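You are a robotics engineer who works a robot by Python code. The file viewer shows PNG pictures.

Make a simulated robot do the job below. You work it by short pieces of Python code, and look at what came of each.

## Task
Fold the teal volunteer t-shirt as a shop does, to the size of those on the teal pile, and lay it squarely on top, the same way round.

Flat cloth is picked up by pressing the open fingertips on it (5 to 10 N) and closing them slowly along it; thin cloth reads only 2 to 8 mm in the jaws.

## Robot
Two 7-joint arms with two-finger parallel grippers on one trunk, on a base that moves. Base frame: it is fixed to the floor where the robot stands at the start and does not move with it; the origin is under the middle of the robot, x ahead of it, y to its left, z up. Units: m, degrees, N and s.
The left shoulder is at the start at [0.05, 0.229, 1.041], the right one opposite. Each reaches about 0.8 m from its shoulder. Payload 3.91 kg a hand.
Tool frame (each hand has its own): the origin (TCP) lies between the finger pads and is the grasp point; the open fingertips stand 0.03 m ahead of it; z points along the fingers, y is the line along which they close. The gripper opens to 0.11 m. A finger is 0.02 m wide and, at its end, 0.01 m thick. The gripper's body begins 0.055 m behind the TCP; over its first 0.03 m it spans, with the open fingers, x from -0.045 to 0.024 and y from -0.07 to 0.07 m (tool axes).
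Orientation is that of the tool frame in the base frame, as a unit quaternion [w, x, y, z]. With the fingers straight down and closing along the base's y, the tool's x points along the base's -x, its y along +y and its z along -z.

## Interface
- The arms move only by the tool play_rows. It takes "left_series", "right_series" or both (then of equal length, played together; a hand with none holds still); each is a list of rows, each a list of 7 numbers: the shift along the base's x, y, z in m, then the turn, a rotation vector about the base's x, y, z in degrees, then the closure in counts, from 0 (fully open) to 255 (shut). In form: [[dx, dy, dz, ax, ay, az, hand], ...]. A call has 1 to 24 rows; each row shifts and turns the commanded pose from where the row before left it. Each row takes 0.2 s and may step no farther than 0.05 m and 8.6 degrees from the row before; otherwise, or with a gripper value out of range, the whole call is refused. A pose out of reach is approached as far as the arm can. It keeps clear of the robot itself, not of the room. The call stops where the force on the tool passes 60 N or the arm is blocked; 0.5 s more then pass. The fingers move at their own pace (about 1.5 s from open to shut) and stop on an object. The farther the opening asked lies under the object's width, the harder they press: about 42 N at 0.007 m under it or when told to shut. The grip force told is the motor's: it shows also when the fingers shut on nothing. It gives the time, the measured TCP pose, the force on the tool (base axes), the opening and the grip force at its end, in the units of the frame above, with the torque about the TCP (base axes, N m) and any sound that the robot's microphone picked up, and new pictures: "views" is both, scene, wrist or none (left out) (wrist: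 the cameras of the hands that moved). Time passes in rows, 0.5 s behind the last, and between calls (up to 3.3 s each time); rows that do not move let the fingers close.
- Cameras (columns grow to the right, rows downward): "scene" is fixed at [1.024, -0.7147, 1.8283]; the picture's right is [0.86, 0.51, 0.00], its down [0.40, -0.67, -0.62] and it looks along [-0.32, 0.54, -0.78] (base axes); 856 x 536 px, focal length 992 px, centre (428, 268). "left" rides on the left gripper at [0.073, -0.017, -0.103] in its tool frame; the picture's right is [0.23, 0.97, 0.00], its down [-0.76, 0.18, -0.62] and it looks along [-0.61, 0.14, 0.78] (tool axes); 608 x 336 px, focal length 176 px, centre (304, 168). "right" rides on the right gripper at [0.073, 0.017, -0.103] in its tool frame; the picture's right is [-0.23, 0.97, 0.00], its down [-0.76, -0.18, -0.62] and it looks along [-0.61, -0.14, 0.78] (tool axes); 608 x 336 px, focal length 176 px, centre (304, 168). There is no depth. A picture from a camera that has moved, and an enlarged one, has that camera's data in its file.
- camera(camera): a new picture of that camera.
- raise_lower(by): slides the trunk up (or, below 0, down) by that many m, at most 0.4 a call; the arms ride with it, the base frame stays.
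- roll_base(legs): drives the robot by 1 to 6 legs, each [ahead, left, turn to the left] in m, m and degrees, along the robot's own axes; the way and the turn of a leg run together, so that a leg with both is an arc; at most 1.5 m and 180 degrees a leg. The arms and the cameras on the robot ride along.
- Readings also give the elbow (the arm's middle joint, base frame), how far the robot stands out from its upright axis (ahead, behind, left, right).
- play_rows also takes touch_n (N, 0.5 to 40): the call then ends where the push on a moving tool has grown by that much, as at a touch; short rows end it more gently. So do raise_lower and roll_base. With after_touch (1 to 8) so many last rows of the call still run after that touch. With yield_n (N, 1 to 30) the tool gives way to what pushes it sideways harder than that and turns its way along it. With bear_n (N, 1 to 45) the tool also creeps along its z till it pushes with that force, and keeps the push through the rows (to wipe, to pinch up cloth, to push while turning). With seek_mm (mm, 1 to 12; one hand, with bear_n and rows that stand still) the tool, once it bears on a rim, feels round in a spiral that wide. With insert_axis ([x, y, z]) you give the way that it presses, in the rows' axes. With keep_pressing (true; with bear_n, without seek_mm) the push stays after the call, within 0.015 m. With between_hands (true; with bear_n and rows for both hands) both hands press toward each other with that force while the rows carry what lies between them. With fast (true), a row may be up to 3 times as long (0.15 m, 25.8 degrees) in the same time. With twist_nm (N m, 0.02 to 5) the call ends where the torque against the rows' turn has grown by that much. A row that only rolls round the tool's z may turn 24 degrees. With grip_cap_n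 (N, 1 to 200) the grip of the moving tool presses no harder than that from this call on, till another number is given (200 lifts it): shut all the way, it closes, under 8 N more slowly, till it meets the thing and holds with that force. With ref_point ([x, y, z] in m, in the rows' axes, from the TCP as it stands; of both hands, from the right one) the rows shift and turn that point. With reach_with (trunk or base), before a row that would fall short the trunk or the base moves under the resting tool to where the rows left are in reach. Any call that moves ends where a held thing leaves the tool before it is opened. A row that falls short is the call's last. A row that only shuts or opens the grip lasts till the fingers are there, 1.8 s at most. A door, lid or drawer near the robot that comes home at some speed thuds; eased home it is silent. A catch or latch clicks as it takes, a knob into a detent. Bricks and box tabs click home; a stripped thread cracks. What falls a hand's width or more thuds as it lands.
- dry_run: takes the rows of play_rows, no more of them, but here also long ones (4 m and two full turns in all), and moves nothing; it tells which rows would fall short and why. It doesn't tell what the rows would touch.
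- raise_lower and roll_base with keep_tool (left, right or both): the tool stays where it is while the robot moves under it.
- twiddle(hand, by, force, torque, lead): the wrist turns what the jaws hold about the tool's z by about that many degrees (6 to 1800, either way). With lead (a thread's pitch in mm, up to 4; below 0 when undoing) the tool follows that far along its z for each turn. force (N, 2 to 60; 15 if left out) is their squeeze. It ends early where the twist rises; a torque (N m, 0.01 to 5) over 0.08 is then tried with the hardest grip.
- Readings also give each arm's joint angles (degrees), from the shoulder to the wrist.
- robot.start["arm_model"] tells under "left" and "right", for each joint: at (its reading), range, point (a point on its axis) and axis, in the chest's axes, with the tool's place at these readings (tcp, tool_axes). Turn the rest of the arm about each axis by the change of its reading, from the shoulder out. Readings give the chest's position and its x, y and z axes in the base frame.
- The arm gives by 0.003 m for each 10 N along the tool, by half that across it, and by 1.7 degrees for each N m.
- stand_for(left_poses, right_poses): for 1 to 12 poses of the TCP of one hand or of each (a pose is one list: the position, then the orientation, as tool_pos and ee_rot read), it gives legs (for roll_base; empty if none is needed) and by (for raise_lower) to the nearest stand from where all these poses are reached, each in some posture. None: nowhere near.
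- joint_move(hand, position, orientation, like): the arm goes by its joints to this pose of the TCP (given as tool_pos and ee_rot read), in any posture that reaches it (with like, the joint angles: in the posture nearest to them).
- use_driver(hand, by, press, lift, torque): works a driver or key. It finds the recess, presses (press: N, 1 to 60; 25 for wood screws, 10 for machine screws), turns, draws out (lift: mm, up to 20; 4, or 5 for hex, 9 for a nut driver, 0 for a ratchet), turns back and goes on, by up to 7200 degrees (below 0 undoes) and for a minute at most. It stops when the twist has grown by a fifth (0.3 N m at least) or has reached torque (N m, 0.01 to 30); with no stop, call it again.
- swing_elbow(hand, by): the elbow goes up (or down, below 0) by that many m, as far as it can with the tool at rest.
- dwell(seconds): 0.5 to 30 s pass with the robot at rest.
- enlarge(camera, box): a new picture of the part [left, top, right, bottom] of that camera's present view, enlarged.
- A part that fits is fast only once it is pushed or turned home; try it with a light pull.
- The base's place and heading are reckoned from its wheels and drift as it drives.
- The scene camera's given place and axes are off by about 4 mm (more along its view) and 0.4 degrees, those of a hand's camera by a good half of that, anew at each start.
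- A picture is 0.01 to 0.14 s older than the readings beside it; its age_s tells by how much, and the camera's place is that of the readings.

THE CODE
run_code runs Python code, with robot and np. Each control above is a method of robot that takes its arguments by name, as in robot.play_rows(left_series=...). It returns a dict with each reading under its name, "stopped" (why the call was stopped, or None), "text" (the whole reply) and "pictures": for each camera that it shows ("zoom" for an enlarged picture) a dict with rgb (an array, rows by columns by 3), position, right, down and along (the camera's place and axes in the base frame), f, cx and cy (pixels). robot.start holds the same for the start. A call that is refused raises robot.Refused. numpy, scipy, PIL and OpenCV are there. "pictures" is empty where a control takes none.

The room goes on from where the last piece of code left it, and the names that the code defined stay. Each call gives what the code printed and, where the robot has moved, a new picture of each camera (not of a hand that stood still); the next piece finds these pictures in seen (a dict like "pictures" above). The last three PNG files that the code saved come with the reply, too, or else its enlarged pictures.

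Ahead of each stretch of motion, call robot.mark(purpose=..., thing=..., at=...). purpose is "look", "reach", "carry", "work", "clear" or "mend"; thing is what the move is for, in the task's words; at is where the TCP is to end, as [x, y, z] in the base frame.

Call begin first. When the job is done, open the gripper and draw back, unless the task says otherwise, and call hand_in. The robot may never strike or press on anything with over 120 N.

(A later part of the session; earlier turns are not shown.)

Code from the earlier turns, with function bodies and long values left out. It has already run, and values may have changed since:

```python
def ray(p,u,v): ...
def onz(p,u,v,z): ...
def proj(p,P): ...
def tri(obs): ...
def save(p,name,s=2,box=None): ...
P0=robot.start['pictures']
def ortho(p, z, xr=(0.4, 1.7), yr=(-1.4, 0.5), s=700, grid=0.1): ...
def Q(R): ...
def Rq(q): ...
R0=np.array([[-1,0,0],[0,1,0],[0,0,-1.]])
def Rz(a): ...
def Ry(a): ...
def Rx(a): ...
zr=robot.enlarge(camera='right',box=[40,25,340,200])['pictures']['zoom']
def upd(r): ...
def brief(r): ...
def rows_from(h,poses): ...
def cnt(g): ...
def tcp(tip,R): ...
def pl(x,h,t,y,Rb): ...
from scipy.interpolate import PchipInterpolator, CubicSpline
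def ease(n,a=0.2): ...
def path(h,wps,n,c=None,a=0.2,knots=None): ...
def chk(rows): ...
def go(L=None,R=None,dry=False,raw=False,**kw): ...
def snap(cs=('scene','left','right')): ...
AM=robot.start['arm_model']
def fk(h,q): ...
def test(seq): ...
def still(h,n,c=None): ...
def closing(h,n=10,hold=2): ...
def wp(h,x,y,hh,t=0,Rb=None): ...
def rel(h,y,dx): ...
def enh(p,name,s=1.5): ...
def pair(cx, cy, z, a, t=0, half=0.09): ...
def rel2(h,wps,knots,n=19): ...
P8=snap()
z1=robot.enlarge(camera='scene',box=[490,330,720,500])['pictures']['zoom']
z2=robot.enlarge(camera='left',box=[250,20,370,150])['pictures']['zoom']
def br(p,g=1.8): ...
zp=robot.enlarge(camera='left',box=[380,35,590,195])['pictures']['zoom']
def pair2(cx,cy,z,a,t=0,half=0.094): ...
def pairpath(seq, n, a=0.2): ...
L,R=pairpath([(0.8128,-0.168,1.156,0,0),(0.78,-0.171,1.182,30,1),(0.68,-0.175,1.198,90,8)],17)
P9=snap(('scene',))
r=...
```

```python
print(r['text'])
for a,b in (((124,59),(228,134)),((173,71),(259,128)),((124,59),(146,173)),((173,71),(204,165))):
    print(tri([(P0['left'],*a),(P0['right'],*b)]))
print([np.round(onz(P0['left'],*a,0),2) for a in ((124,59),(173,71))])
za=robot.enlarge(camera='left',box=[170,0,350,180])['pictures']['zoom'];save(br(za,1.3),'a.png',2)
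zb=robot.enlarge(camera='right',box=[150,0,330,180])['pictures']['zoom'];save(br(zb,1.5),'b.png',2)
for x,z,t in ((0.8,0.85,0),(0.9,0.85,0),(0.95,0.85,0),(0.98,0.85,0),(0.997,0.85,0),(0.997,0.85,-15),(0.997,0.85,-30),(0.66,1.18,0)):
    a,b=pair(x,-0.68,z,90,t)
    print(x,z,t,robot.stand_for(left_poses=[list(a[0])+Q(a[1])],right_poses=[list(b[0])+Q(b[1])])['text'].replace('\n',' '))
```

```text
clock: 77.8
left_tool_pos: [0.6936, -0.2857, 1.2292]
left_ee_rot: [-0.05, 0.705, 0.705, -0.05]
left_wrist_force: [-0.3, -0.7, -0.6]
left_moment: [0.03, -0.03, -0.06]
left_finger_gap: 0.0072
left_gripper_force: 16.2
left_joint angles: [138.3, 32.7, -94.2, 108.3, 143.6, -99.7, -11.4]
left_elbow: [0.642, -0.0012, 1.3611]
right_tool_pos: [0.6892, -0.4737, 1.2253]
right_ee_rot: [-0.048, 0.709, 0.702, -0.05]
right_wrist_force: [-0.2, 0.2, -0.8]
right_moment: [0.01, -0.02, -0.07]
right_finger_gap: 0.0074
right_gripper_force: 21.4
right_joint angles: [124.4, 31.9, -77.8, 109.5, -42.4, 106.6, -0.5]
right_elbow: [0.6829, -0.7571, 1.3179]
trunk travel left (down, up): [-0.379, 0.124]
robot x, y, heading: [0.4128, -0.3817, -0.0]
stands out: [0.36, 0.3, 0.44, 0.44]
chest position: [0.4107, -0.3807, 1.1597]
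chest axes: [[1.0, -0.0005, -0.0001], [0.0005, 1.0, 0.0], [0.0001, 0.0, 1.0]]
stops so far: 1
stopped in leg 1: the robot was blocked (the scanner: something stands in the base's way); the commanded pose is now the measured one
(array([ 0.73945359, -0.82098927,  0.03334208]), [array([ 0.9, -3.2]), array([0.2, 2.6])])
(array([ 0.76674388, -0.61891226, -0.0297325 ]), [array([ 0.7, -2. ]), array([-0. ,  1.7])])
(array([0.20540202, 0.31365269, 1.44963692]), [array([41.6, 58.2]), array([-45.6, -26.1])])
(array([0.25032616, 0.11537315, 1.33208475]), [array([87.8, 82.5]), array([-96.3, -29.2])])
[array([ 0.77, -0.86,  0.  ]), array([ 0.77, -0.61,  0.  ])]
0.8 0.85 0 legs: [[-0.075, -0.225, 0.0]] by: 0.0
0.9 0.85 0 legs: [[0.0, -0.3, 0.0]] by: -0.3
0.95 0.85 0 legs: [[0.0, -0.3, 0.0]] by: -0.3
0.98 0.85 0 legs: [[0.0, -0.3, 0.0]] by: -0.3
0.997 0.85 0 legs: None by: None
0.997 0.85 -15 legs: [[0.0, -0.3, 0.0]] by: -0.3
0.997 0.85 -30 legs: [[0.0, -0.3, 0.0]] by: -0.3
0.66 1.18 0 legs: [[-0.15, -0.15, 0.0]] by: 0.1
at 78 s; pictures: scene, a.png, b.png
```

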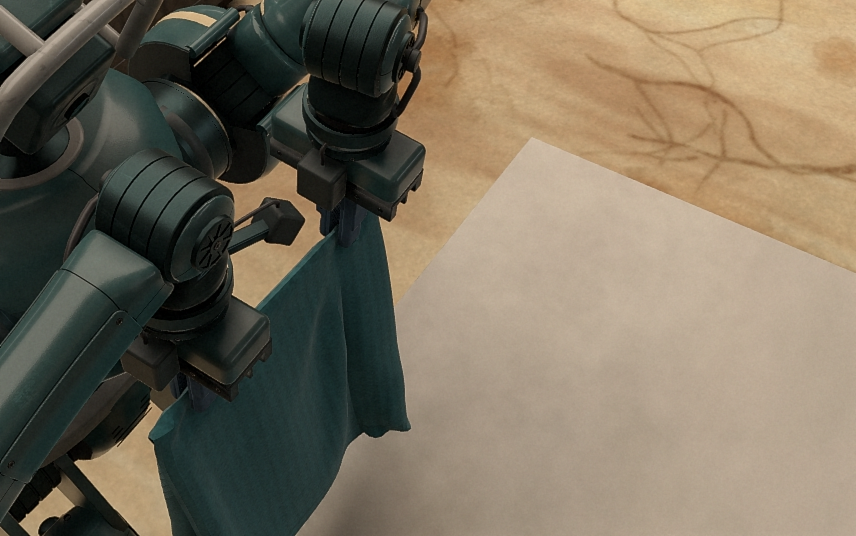

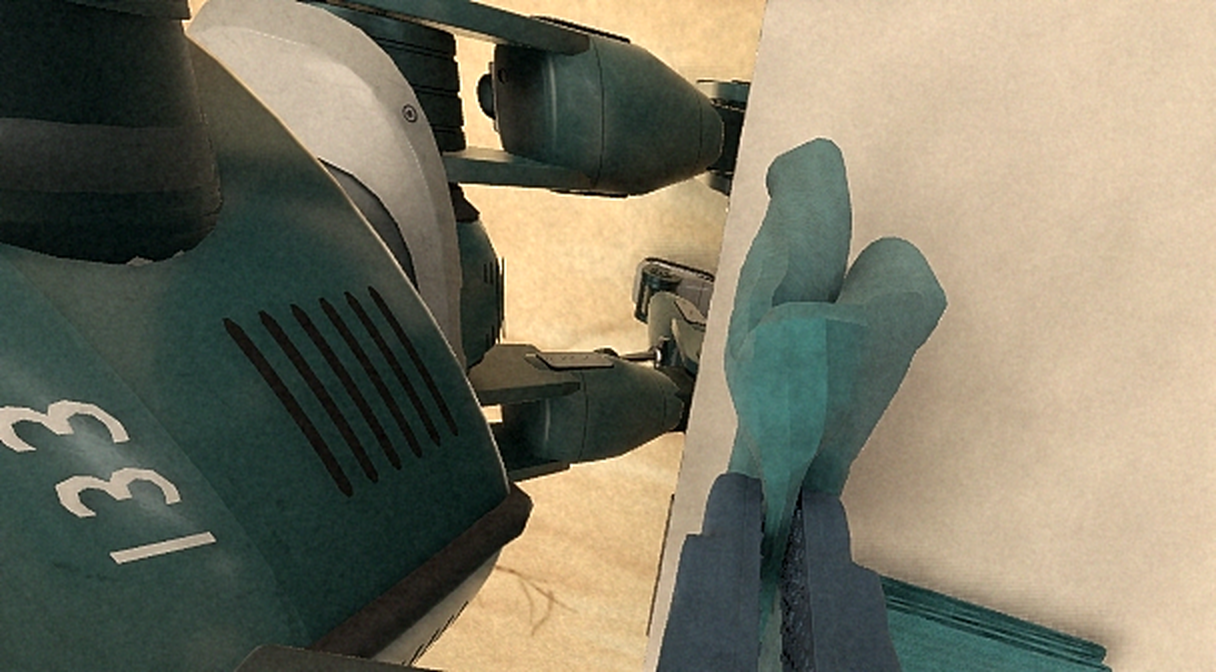

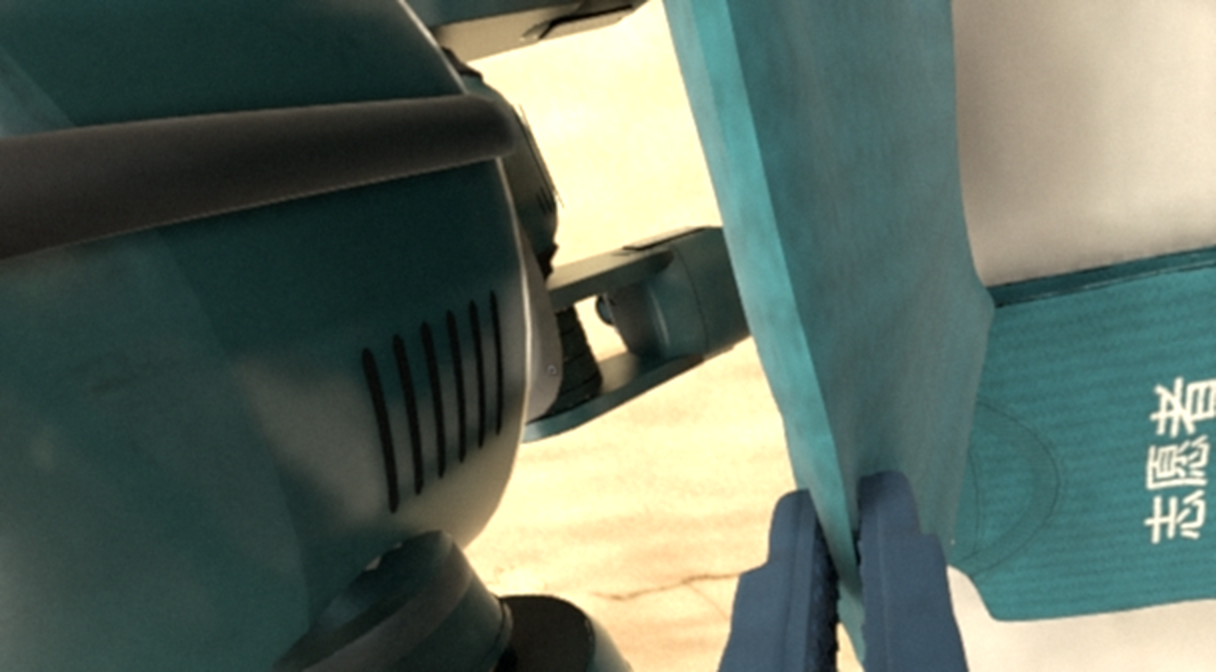

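```python
print('leg',onz(P0['left'],72,21,0),onz(P0['right'],189,124,0))
import time
def pin(X,Y,Z):
    out={}
    for h in('left','right'):
        ps=[]
        for q1,q2 in ((90,10),(160,15),(20,30),(90,90),(-45,40)):
            q=list(AM[h]['at']);q[0]=q1;q[1]=q2;q[2]=-90;q[3]=40;q[4]=90 if h=='left' else -90;q[5]=-20 if h=='left' else 20;q[6]=0
            p,Rm=fk(h,q);u,s,vt=np.linalg.svd(Rm);Rm=u@vt
            ps.append([float(v) for v in list(p[7]+[X,Y,Z])+Q(Rm)])
        out[h+'_poses']=ps
    s=robot.stand_for(**out);return s['legs'],s['by']
cx,cy,cz=r['chest position']
t=time.time()
print('here',pin(cx,cy,cz),time.time()-t)
for dz in (0,-0.1,-0.2,-0.3,0.1):
    for dx in (0,-0.075,-0.15):
        print(dz,dx,[pin(cx+dx,cy+dy,cz+dz) for dy in (-0.15,-0.3)],round(time.time()-t))
        if time.time()-t>100: break
```

```text
leg [ 0.64588398 -1.04756422  0.        ] [ 0.60505374 -1.05214353  0.        ]
here (None, None) 0.13333892822265625
0 0 [(None, None), (None, None)] 0
0 -0.075 [(None, None), (None, None)] 1
0 -0.15 [(None, None), (None, None)] 1
-0.1 0 [(None, None), (None, None)] 1
-0.1 -0.075 [(None, None), (None, None)] 1
-0.1 -0.15 [(None, None), (None, None)] 2
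-0.2 0 [(None, None), (None, None)] 2
-0.2 -0.075 [(None, None), (None, None)] 2
-0.2 -0.15 [(None, None), (None, None)] 2
-0.3 0 [(None, None), (None, None)] 2
-0.3 -0.075 [(None, None), (None, None)] 3
-0.3 -0.15 [(None, None), (None, None)] 3
0.1 0 [(None, None), (None, None)] 3
0.1 -0.075 [(None, None), (None, None)] 4
0.1 -0.15 [(None, None), (None, None)] 4
at 78 s; pictures: scene
```

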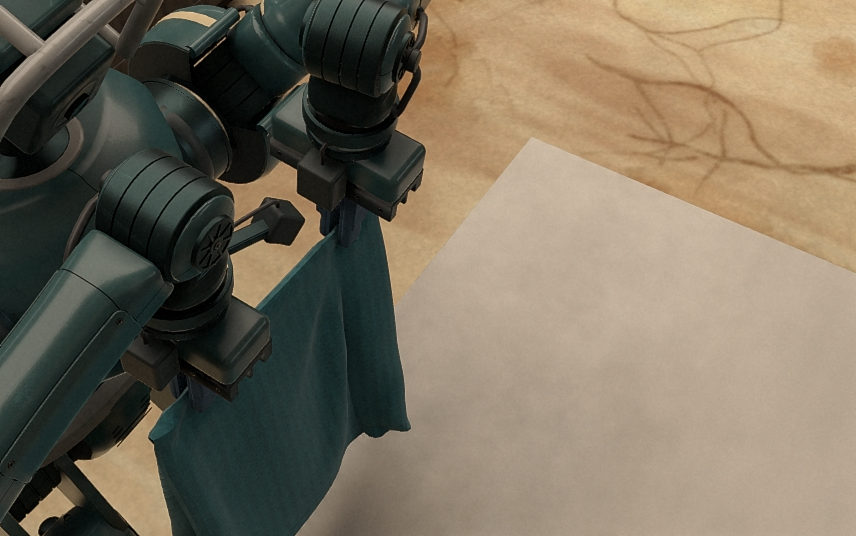

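```python
def pin2(X,Y,Z,reach=0.53,zs=(-0.1,)):
    Lp=[[X+0.05+reach,Y+0.229,Z+z-0.19]+Q(R0) for z in zs];Rp=[[X+0.05+reach,Y-0.229,Z+z-0.19]+Q(R0) for z in zs]
    Lp.append([X+0.05,Y+0.229+0.55,Z-0.25]+Q(R0));Rp.append([X+0.05,Y-0.229-0.55,Z-0.25]+Q(R0))
    s=robot.stand_for(left_poses=Lp,right_poses=Rp)
    if s['legs'] is None: return None
    l=np.array(s['legs']).sum(0) if len(s['legs']) else np.zeros(3)
    return (round(cx+l[0],2),round(cy+l[1],2),round(l[2]),s['by'])
for X in (0.2,0.34,0.41,0.48):
    print(X,[pin2(X,cy+dy,cz,0.56,(0.0,)) for dy in (0.3,0.15,0,-0.075,-0.15,-0.225,-0.3,-0.375)])
```

```text
0.2 [(np.float64(0.26), np.float64(-0.08), 0, 0.0), (np.float64(0.34), np.float64(-0.23), 0, 0.0), (np.float64(0.34), np.float64(-0.38), 0, 0.0), (np.float64(0.34), np.float64(-0.46), 0, 0.0), (np.float64(0.34), np.float64(-0.53), 0, 0.0), (np.float64(0.34), np.float64(-0.61), 0, 0.0), (np.float64(0.26), np.float64(-0.68), 0, 0.0), (np.float64(0.26), np.float64(-0.76), 0, 0.0)]
0.34 [(np.float64(0.41), np.float64(-0.08), 0, 0.0), (np.float64(0.41), np.float64(-0.23), 0, 0.0), (np.float64(0.41), np.float64(-0.38), 0, 0.0), (np.float64(0.34), np.float64(-0.46), 0, 0.0), (np.float64(0.34), np.float64(-0.53), 0, 0.0), (np.float64(0.34), np.float64(-0.61), 0, 0.0), (np.float64(0.34), np.float64(-0.68), 0, 0.0), (np.float64(0.34), np.float64(-0.76), 0, 0.0)]
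0.41 [(np.float64(0.41), np.float64(-0.08), 0, 0.0), (np.float64(0.41), np.float64(-0.23), 0, 0.0), (np.float64(0.41), np.float64(-0.38), 0, 0.0), None, None, None, None, None]
0.48 [None, None, None, None, None, None, None, None]
at 78 s; pictures: scene
```

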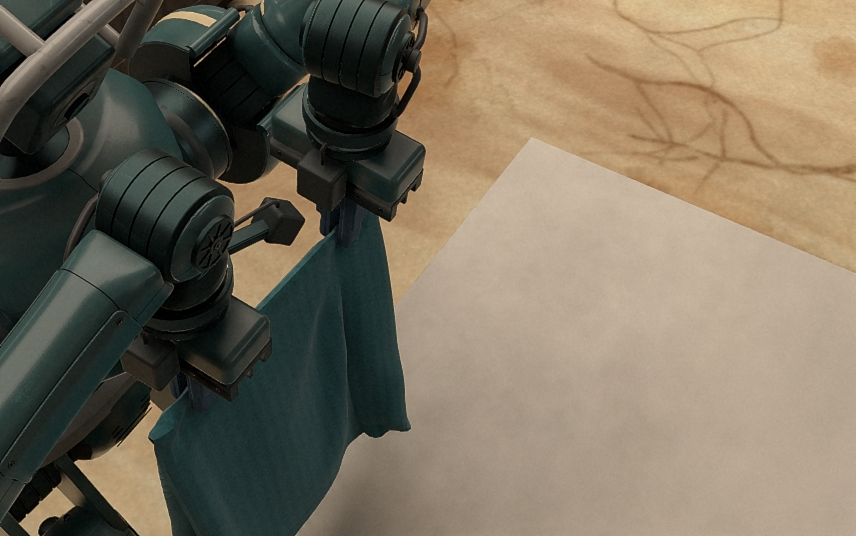

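```python
for dz in (0.1,0,-0.1,-0.2,-0.3,-0.37):
  for X in (0.41,0.485):
    print(dz,X,[ (lambda v: v and tuple(map(float,v)))(pin2(X,cy+dy,cz+dz,0.56,(0.0,))) for dy in (0.3,0.15,0,-0.075,-0.15,-0.225,-0.3,-0.375,-0.6,-0.9)])
```

```text
0.1 0.41 [(0.41, -0.08, 0.0, 0.1), (0.41, -0.23, 0.0, 0.0), (0.41, -0.38, 0.0, 0.1), None, None, None, None, None, None, None]
0.1 0.485 [None, None, None, None, None, None, None, None, None, None]
0 0.41 [(0.41, -0.08, 0.0, 0.0), (0.41, -0.23, 0.0, 0.0), (0.41, -0.38, 0.0, 0.0), None, None, None, None, None, None, None]
0 0.485 [None, None, None, None, None, None, None, None, None, None]
-0.1 0.41 [(0.41, -0.08, 0.0, -0.1), (0.41, -0.23, 0.0, -0.1), (0.41, -0.38, 0.0, -0.1), None, None, None, None, None, None, None]
-0.1 0.485 [None, None, None, None, None, None, None, None, None, None]
-0.2 0.41 [(0.41, -0.08, 0.0, -0.2), (0.41, -0.23, 0.0, -0.2), (0.41, -0.38, 0.0, -0.2), (0.41, -0.46, 0.0, -0.3), (0.41, -0.53, 0.0, -0.3), (0.41, -0.61, 0.0, -0.3), (0.41, -0.68, 0.0, -0.3), (0.41, -0.76, 0.0, -0.3), None, None]
-0.2 0.485 [None, None, None, None, None, None, None, None, None, None]
-0.3 0.41 [(0.41, -0.08, 0.0, -0.3), (0.41, -0.23, 0.0, -0.3), (0.41, -0.38, 0.0, -0.3), (0.41, -0.46, 0.0, -0.3), (0.41, -0.53, 0.0, -0.3), (0.41, -0.61, 0.0, -0.3), (0.41, -0.68, 0.0, -0.3), (0.41, -0.76, 0.0, -0.3), None, None]
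-0.3 0.485 [None, None, None, None, None, None, None, None, None, None]
-0.37 0.41 [(0.41, -0.08, 0.0, -0.3), (0.41, -0.23, 0.0, -0.3), (0.41, -0.38, 0.0, -0.3), (0.41, -0.46, 0.0, -0.3), (0.41, -0.53, 0.0, -0.3), (0.41, -0.61, 0.0, -0.3), (0.41, -0.68, 0.0, -0.3), (0.41, -0.76, 0.0, -0.3), None, None]
-0.37 0.485 [None, None, None, None, None, None, None, None, None, None]
at 78 s; pictures: scene
```

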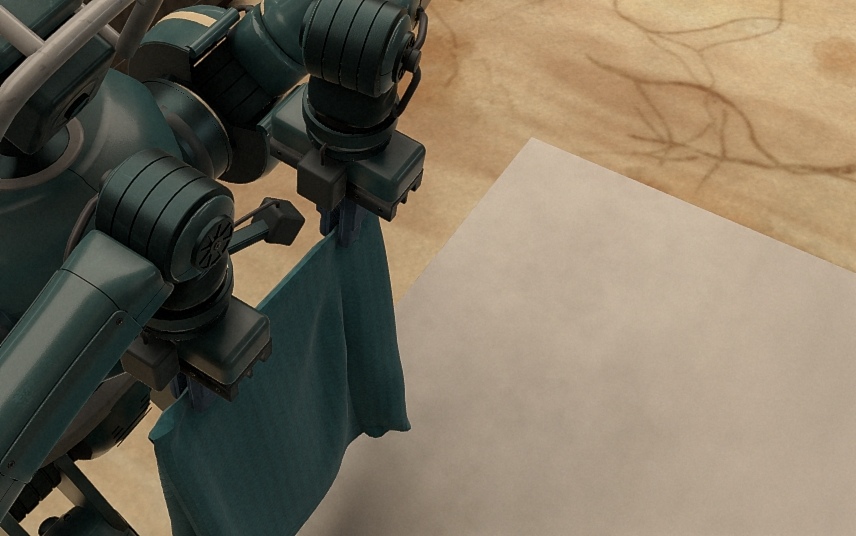

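```python
ox,oy=0.075,0.298
seq=[(0.62,1.17,8),(0.64,1.125,6),(0.8,0.99,0),(0.96,0.865,-8),(0.998,0.845,-11),(1.005,0.86,-15),(1.015,0.90,-20)]
Ls=[pair2(x+ox,-0.678+oy,z,90,t)[0]+(255,) for x,z,t in seq];Rs=[pair2(x+ox,-0.678+oy,z,90,t)[1]+(255,) for x,z,t in seq]
d=robot.dry_run(left_series=rows_from('left',Ls),right_series=rows_from('right',Rs));print(d['text'])
if 'short' not in d['text']:
    robot.mark(purpose='carry',thing='folded teal t-shirt to the teal pile',at=[0.62,-0.585,1.23])
    r=robot.roll_base(legs=[[-0.073,0,0],[0,-0.292,0]]);upd(r);brief(r)
    P10=snap()
    ortho(P10['left'],0.826,(0.5,1.1),(-0.95,-0.4),1600,0.05).save('b.png')
    ortho(P10['right'],0.826,(0.5,1.1),(-0.95,-0.4),1600,0.05).save('c.png')
```

```text
every row is in reach
t 81.6 stopped None
left [0.6196, -0.5751, 1.229] z [-0.14  0.   -0.99] x [ 0.  1. -0.] F [-0.2, -0.5, -0.9] gap 0.0072 grip 15.7 q [138.3, 32.7, -94.2, 108.3, 143.6, -99.7, -11.4] elb [0.5699, -0.29, 1.3611]
right [0.6142, -0.7632, 1.2255] z [-0.14 -0.   -0.99] x [ 0.01  1.   -0.  ] F [0.0, 0.4, -0.7] gap 0.0074 grip 21.3 q [124.4, 31.9, -77.8, 109.5, -42.4, 106.6, -0.5] elb [0.607, -1.0459, 1.318]
   robot x, y, heading: [0.3395, -0.6665, -0.3]
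   chest position: [0.3361, -0.6686, 1.1597]
   stops so far: 1
at 82 s; pictures: scene, right, left, b.png, c.png
```

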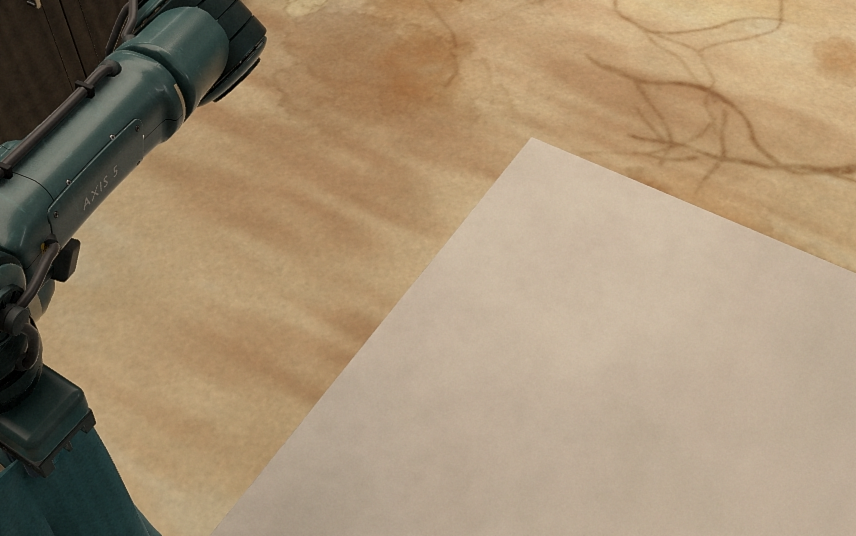

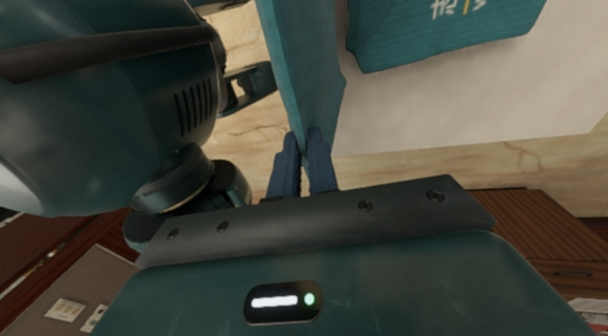

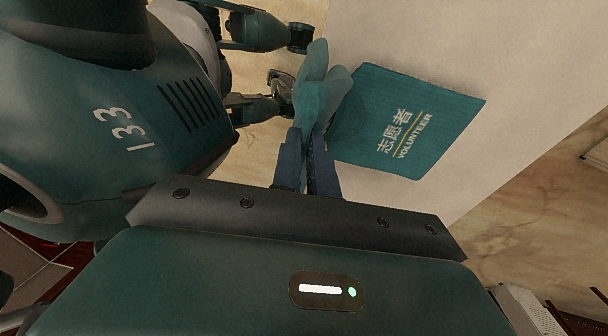

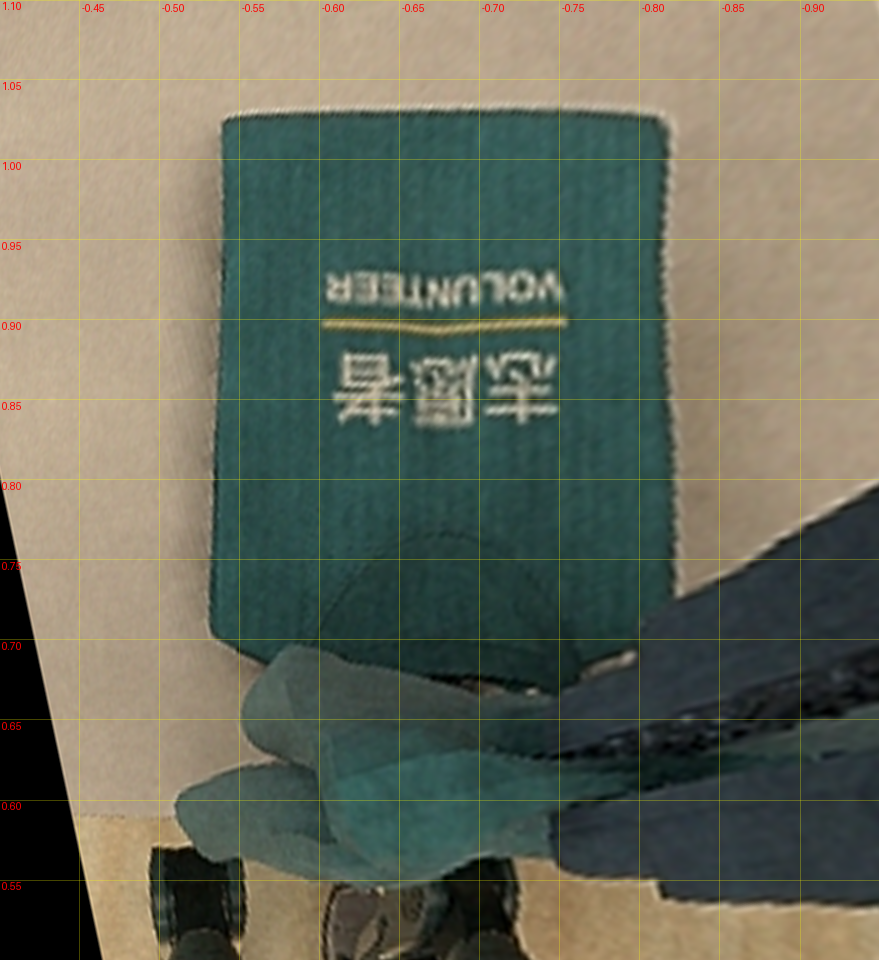

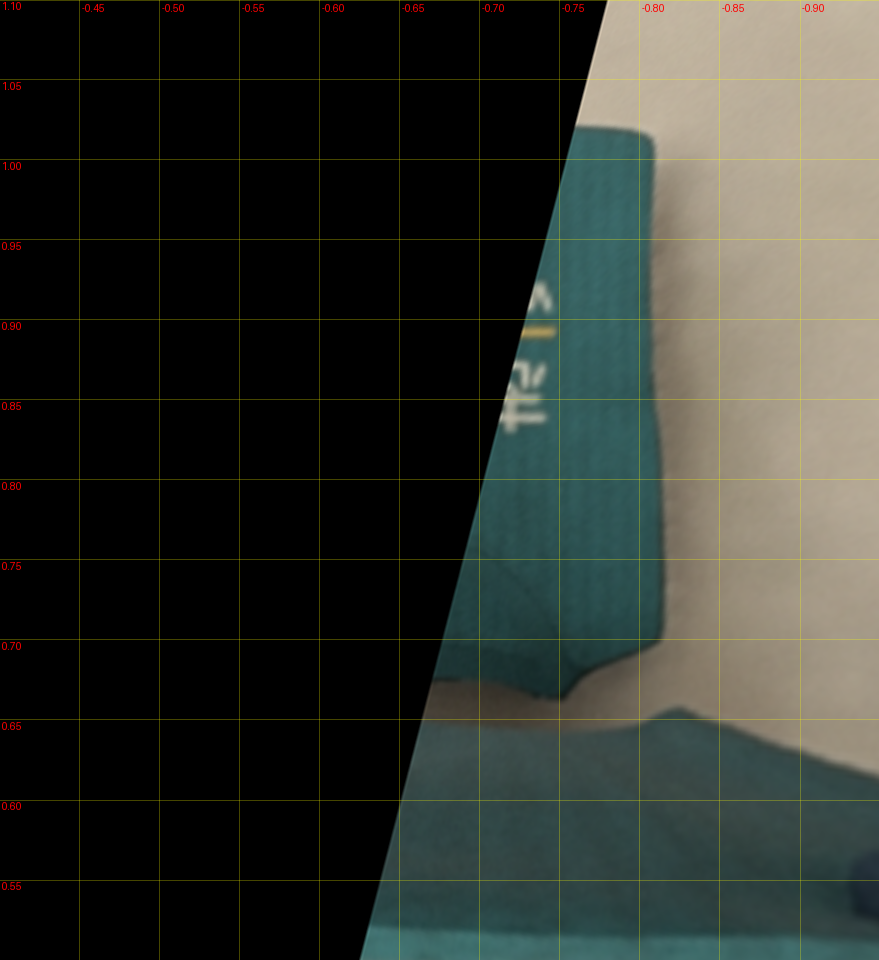

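```python
ortho(P9['scene'],0.892,(0.58,0.85),(-0.38,0.05),2200,0.05).save('a.png')
za=robot.enlarge(camera='left',box=[270,20,390,140])['pictures']['zoom']
ortho(za,0.892,(0.52,0.75),(-0.75,-0.45),2200,0.05).save('b.png')
print(P10['left']['position'],P10['right']['position'])
```

```text
[ 0.618  -0.5024  1.3338] [ 0.6462 -0.6911  1.325 ]
at 85 s; pictures: a.png, b.png
```

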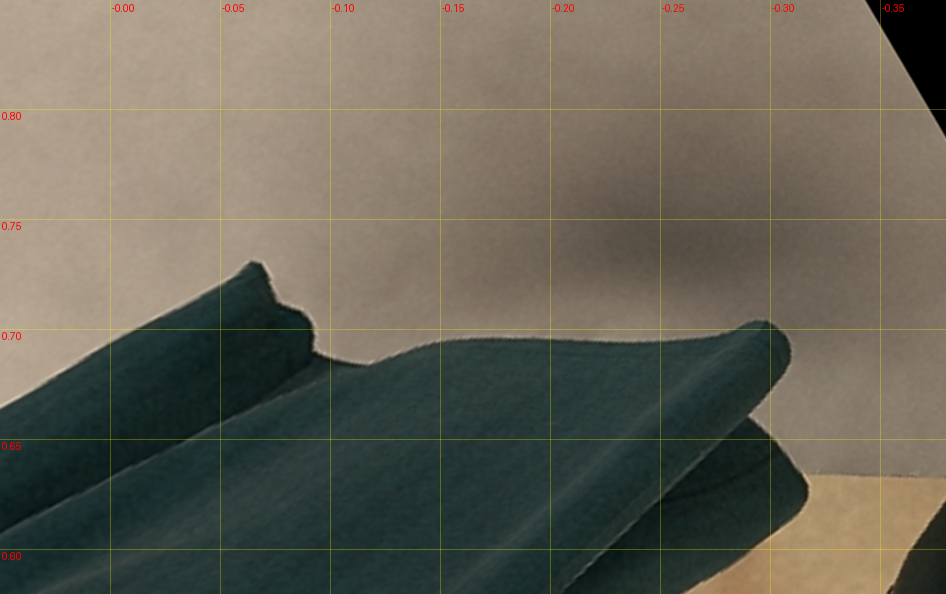

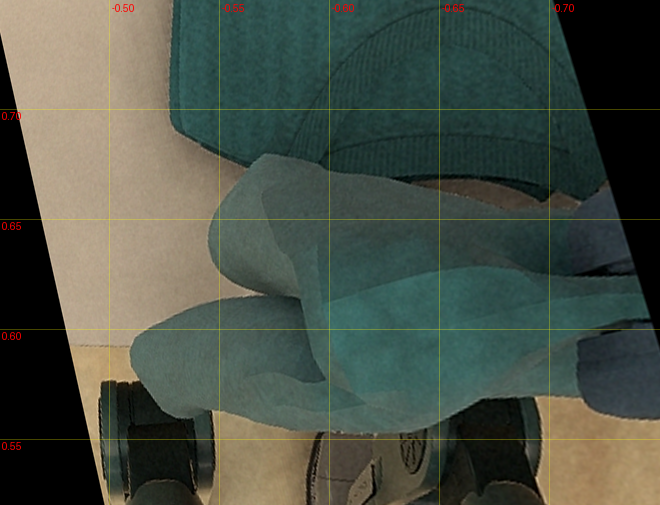

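```python
def pair2(cx,cy,z,a,t=0,half=0.094):
    Rb=Rz(-180.1+a)@R0;R=Ry(t)@Rb;e=Rb[:,0];c=np.array([cx,cy,z])
    off=np.array([0.0025,0,0.002])
    return (tcp(c+half*e+off,R),R),(tcp(c-half*e-off,R),R)
L,R=pairpath([(0.6127,-0.669,1.1975,90,8),(0.627,-0.676,1.142,90,7),(0.66,-0.677,1.10,90,6),(0.81,-0.676,0.98,90,0),(0.965,-0.674,0.863,90,-8),(0.999,-0.674,0.846,90,-10)],24,a=0.15)
go(L,R,dry=True)
robot.mark(purpose='carry',thing='folded teal t-shirt onto the teal pile',at=list(map(float,L[-1][0])))
r=go(L,R)
P11=snap(('left','right'))
ortho(P11['left'],0.845,(0.55,1.1),(-0.95,-0.45),1600,0.05).save('b.png')
ortho(P11['right'],0.845,(0.55,1.1),(-0.95,-0.45),1600,0.05).save('c.png')
```

```text
[(np.float64(0.027), np.float64(1.2)), (np.float64(0.027), np.float64(1.2))] every row is in reach
t 93.7 stopped None
left [0.9939, -0.5806, 0.8848] z [ 0.17 -0.   -0.99] x [0. 1. 0.] F [-6.6, -0.2, 12.1] gap 0.0079 grip 18.5 q [86.7, 0.1, -112.1, 29.3, 103.1, -68.0, -60.8] elb [0.696, -0.46, 1.134]
right [0.9888, -0.7674, 0.8794] z [ 0.17  0.   -0.99] x [0. 1. 0.] F [-5.2, 0.2, 8.9] gap 0.0082 grip 24.2 q [82.9, 3.2, -98.0, 33.2, -91.9, 71.1, -58.8] elb [0.6931, -0.8971, 1.1179]
   left joints allow a turn about the tool's z of: [110.0, -230.0]
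   right joints allow a turn about the tool's z of: [230.0, -110.0]
   robot x, y, heading: [0.3394, -0.6667, -0.3]
   chest position: [0.3332, -0.6687, 1.1596]
   stops so far: 1
at 94 s; pictures: scene, right, left, b.png, c.png
```

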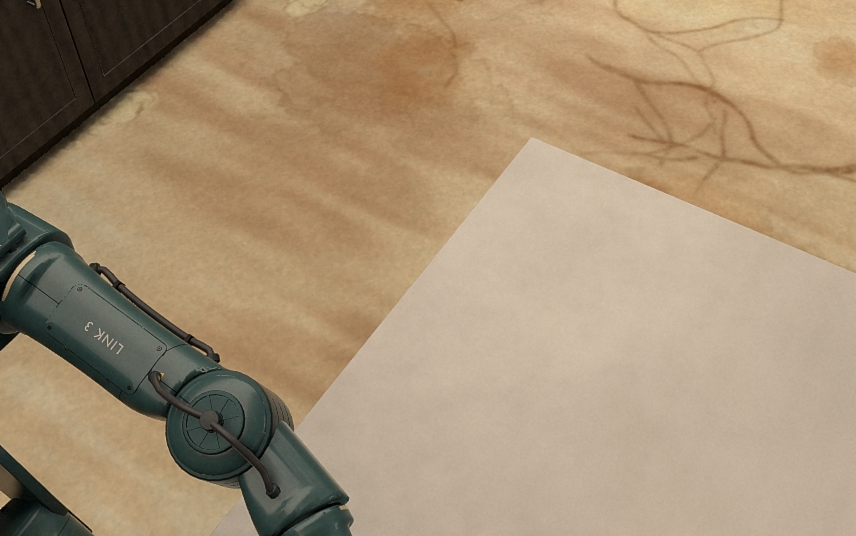

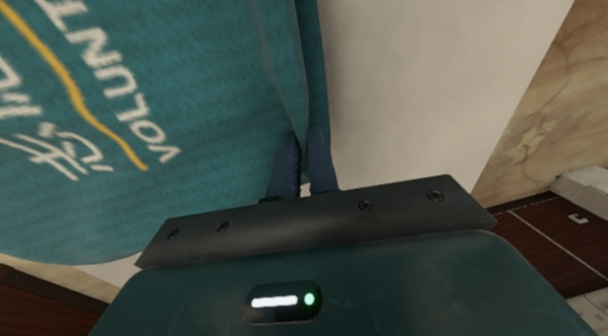

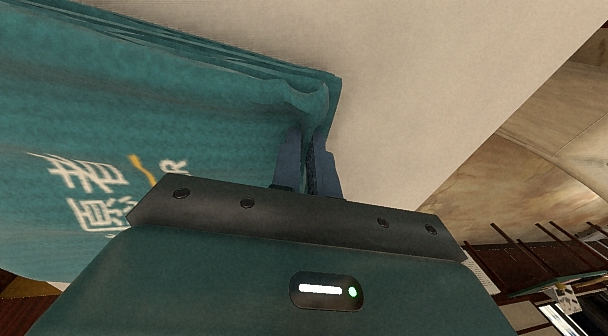

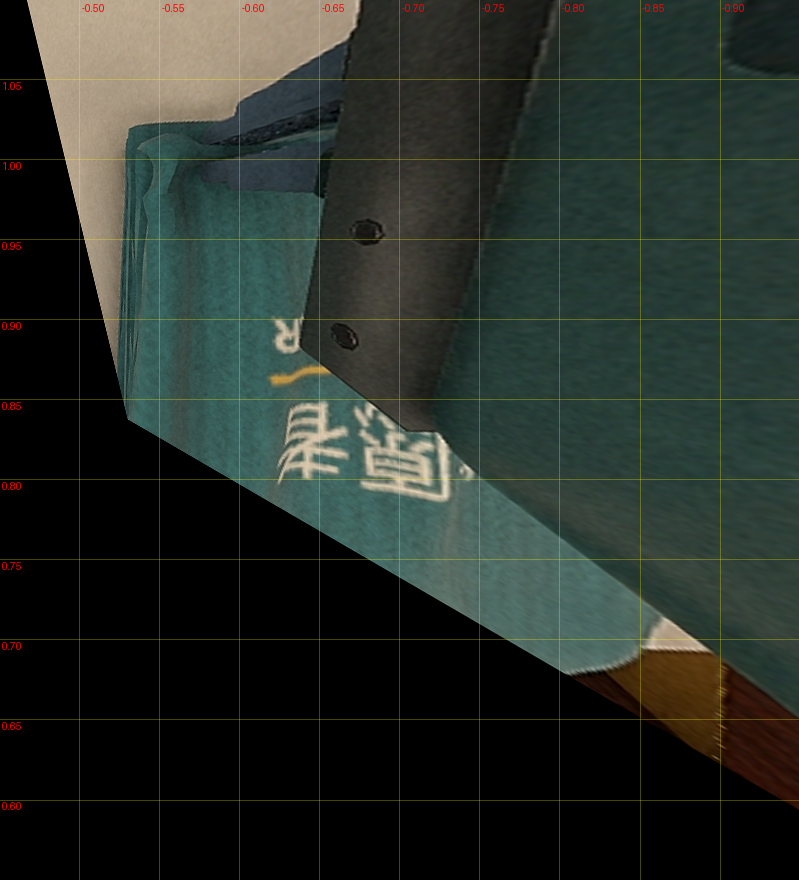

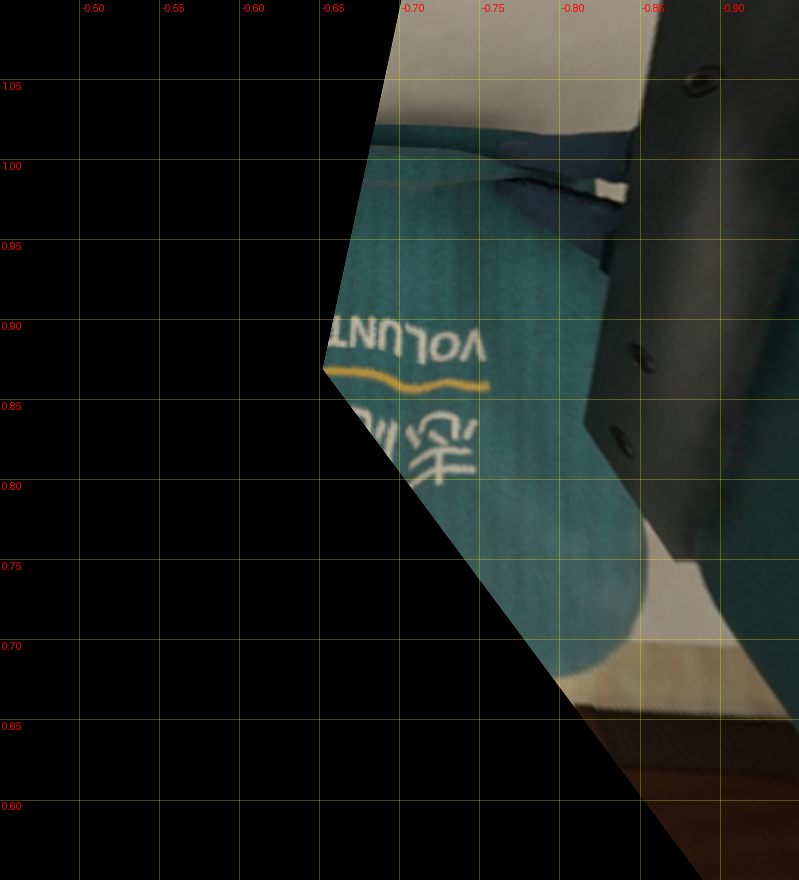

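```python
robot.mark(purpose='clear',thing='folded teal t-shirt on the pile',at=[1.01,-0.58,0.895])
seq=[(0.999,0.856,-11,255),(1.003,0.859,-13,255),(1.006,0.860,-15,255),(1.010,0.861,-16,210),(1.015,0.863,-18,185),(1.019,0.865,-19,170),(1.019,0.865,-19,170)]
L=[pair2(x,-0.674,z,90,t)[0]+(c,) for x,z,t,c in seq];R=[pair2(x,-0.674,z,90,t)[1]+(c,) for x,z,t,c in seq]
go(L,R,dry=True)
r=go(L,R)
za=robot.enlarge(camera='left',box=[150,30,400,190])['pictures']['zoom'];save(br(za,1.3),'a.png',2)
zb=robot.enlarge(camera='right',box=[150,20,400,190])['pictures']['zoom'];save(br(zb,1.5),'b.png',2)
```

```text
[(np.float64(0.004), np.float64(2.0)), (np.float64(0.004), np.float64(2.0))] every row is in reach
t 96.2 stopped None
left [1.0145, -0.5799, 0.8901] z [ 0.33  0.   -0.94] x [0. 1. 0.] F [-3.2, -0.7, 4.5] gap 0.0373 grip 0.5 q [88.7, 3.6, -114.2, 38.1, 96.8, -58.6, -53.0] elb [0.698, -0.4401, 1.1442]
right [1.0089, -0.7687, 0.885] z [ 0.33 -0.01 -0.95] x [ 0.    1.   -0.01] F [-1.1, -0.1, 1.0] gap 0.0365 grip 0.1 q [84.0, 6.6, -100.3, 41.0, -97.7, 63.1, -51.7] elb [0.693, -0.9159, 1.123]
   left joints allow a turn about the tool's z of: [120.0, -230.0]
   right joints allow a turn about the tool's z of: [220.0, -120.0]
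   robot x, y, heading: [0.3395, -0.6667, -0.3]
   chest position: [0.3355, -0.6689, 1.1595]
   stops so far: 1
at 96 s; pictures: scene, right, left, a.png, b.png
```

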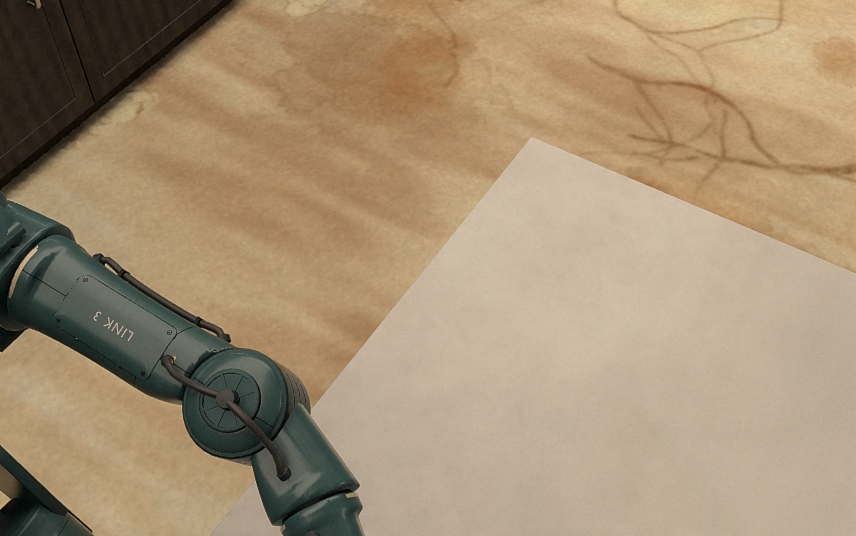

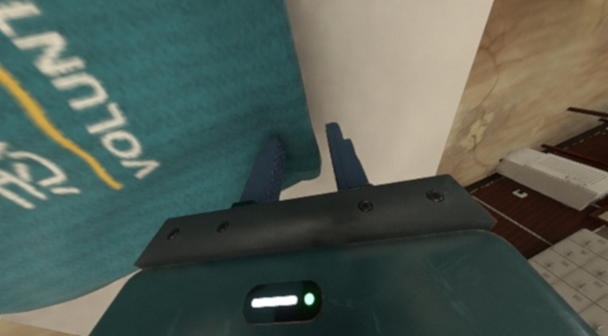

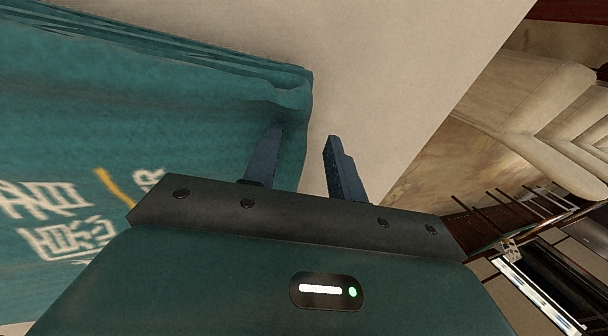

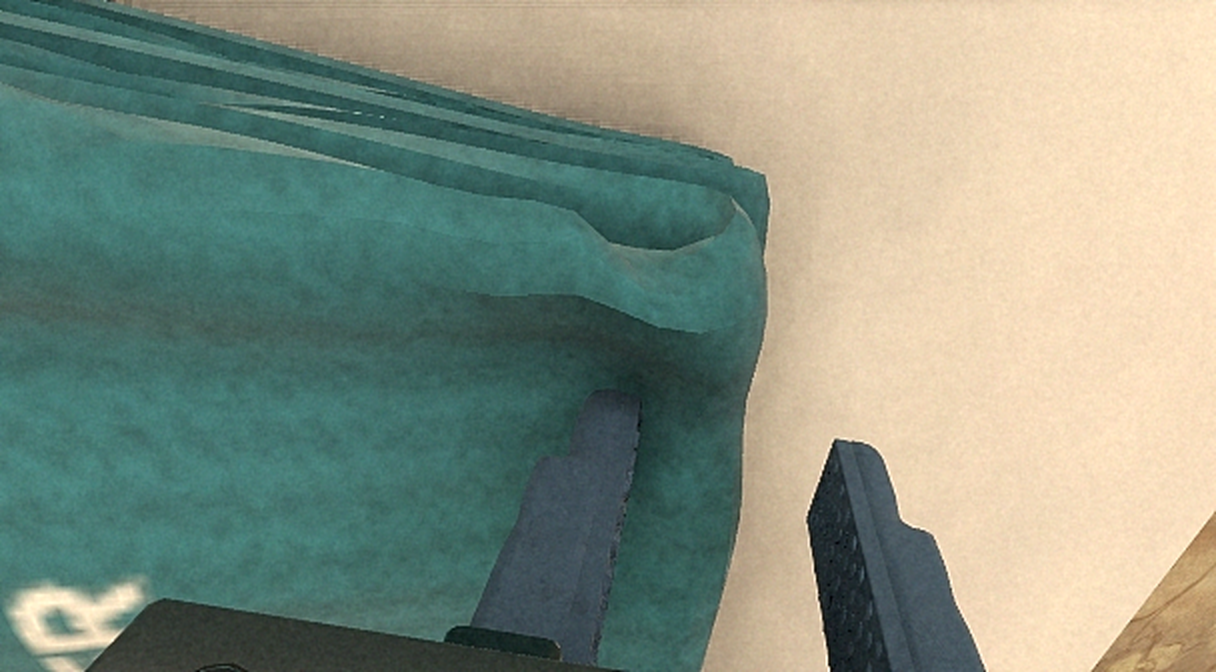

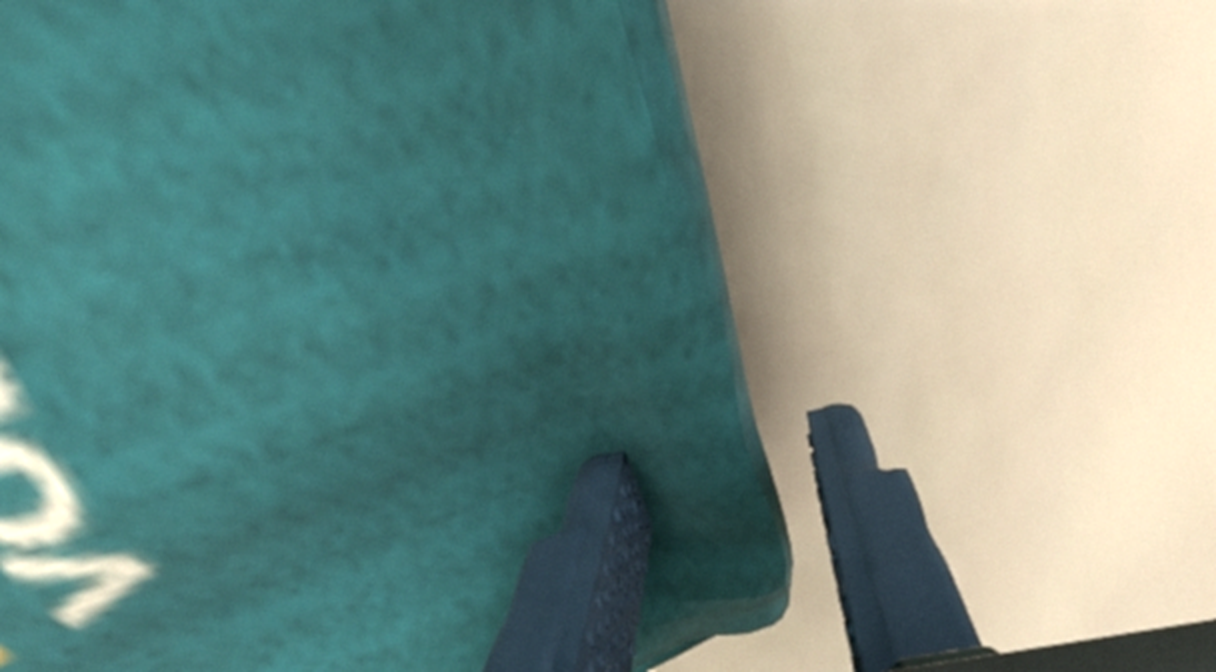

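```python
Rb=Rz(-90)@R0
robot.mark(purpose='clear',thing='folded teal t-shirt on the pile',at=[0.76,-0.47,1.13])
L=path('left',[([1.012,-0.578,0.94],Ry(-19)@Rb),([0.93,-0.54,1.06],Ry(-12)@Rb),([0.76,-0.47,1.13],Ry(-5)@Rb)],14,0)
R=path('right',[([1.007,-0.77,0.935],Ry(-19)@Rb),([0.93,-0.80,1.06],Ry(-12)@Rb),([0.72,-0.86,1.13],Ry(-5)@Rb)],14,0)
L=[(p,q,170 if i<3 else c) for i,(p,q,c) in enumerate(L)];R=[(p,q,170 if i<3 else c) for i,(p,q,c) in enumerate(R)]
go(L,R,dry=True)
r=go(L,R)
P12=snap(('left','right'))
za=robot.enlarge(camera='left',box=[200,20,520,200])['pictures']['zoom'];save(br(za,1.2),'a.png',2.2)
ortho(za,0.865,(0.6,1.1),(-0.95,-0.45),1800,0.05).save('b.png')
```

```text
[(np.float64(0.038), np.float64(1.6)), (np.float64(0.042), np.float64(1.8))] every row is in reach
t 100.0 stopped None
left [0.7602, -0.4695, 1.1278] z [ 0.09 -0.   -1.  ] x [-0.  1. -0.] F [-0.3, -0.1, 0.3] gap 0.11 grip 0.1 q [130.7, 46.8, -111.2, 108.2, 114.2, -88.3, -32.9] elb [0.5651, -0.2279, 1.301]
right [0.7205, -0.86, 1.1302] z [ 0.09  0.   -1.  ] x [-0.  1. -0.] F [0.0, -0.1, -0.1] gap 0.1094 grip 0.0 q [116.1, 50.1, -89.2, 115.7, -70.4, 99.1, -23.3] elb [0.576, -1.1239, 1.253]
   left joints allow a turn about the tool's z of: [140.0, -220.0]
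   right joints allow a turn about the tool's z of: [200.0, -150.0]
   robot x, y, heading: [0.3395, -0.6667, -0.3]
   chest position: [0.336, -0.6686, 1.1592]
   stops so far: 1
at 100 s; pictures: scene, right, left, a.png, b.png
```

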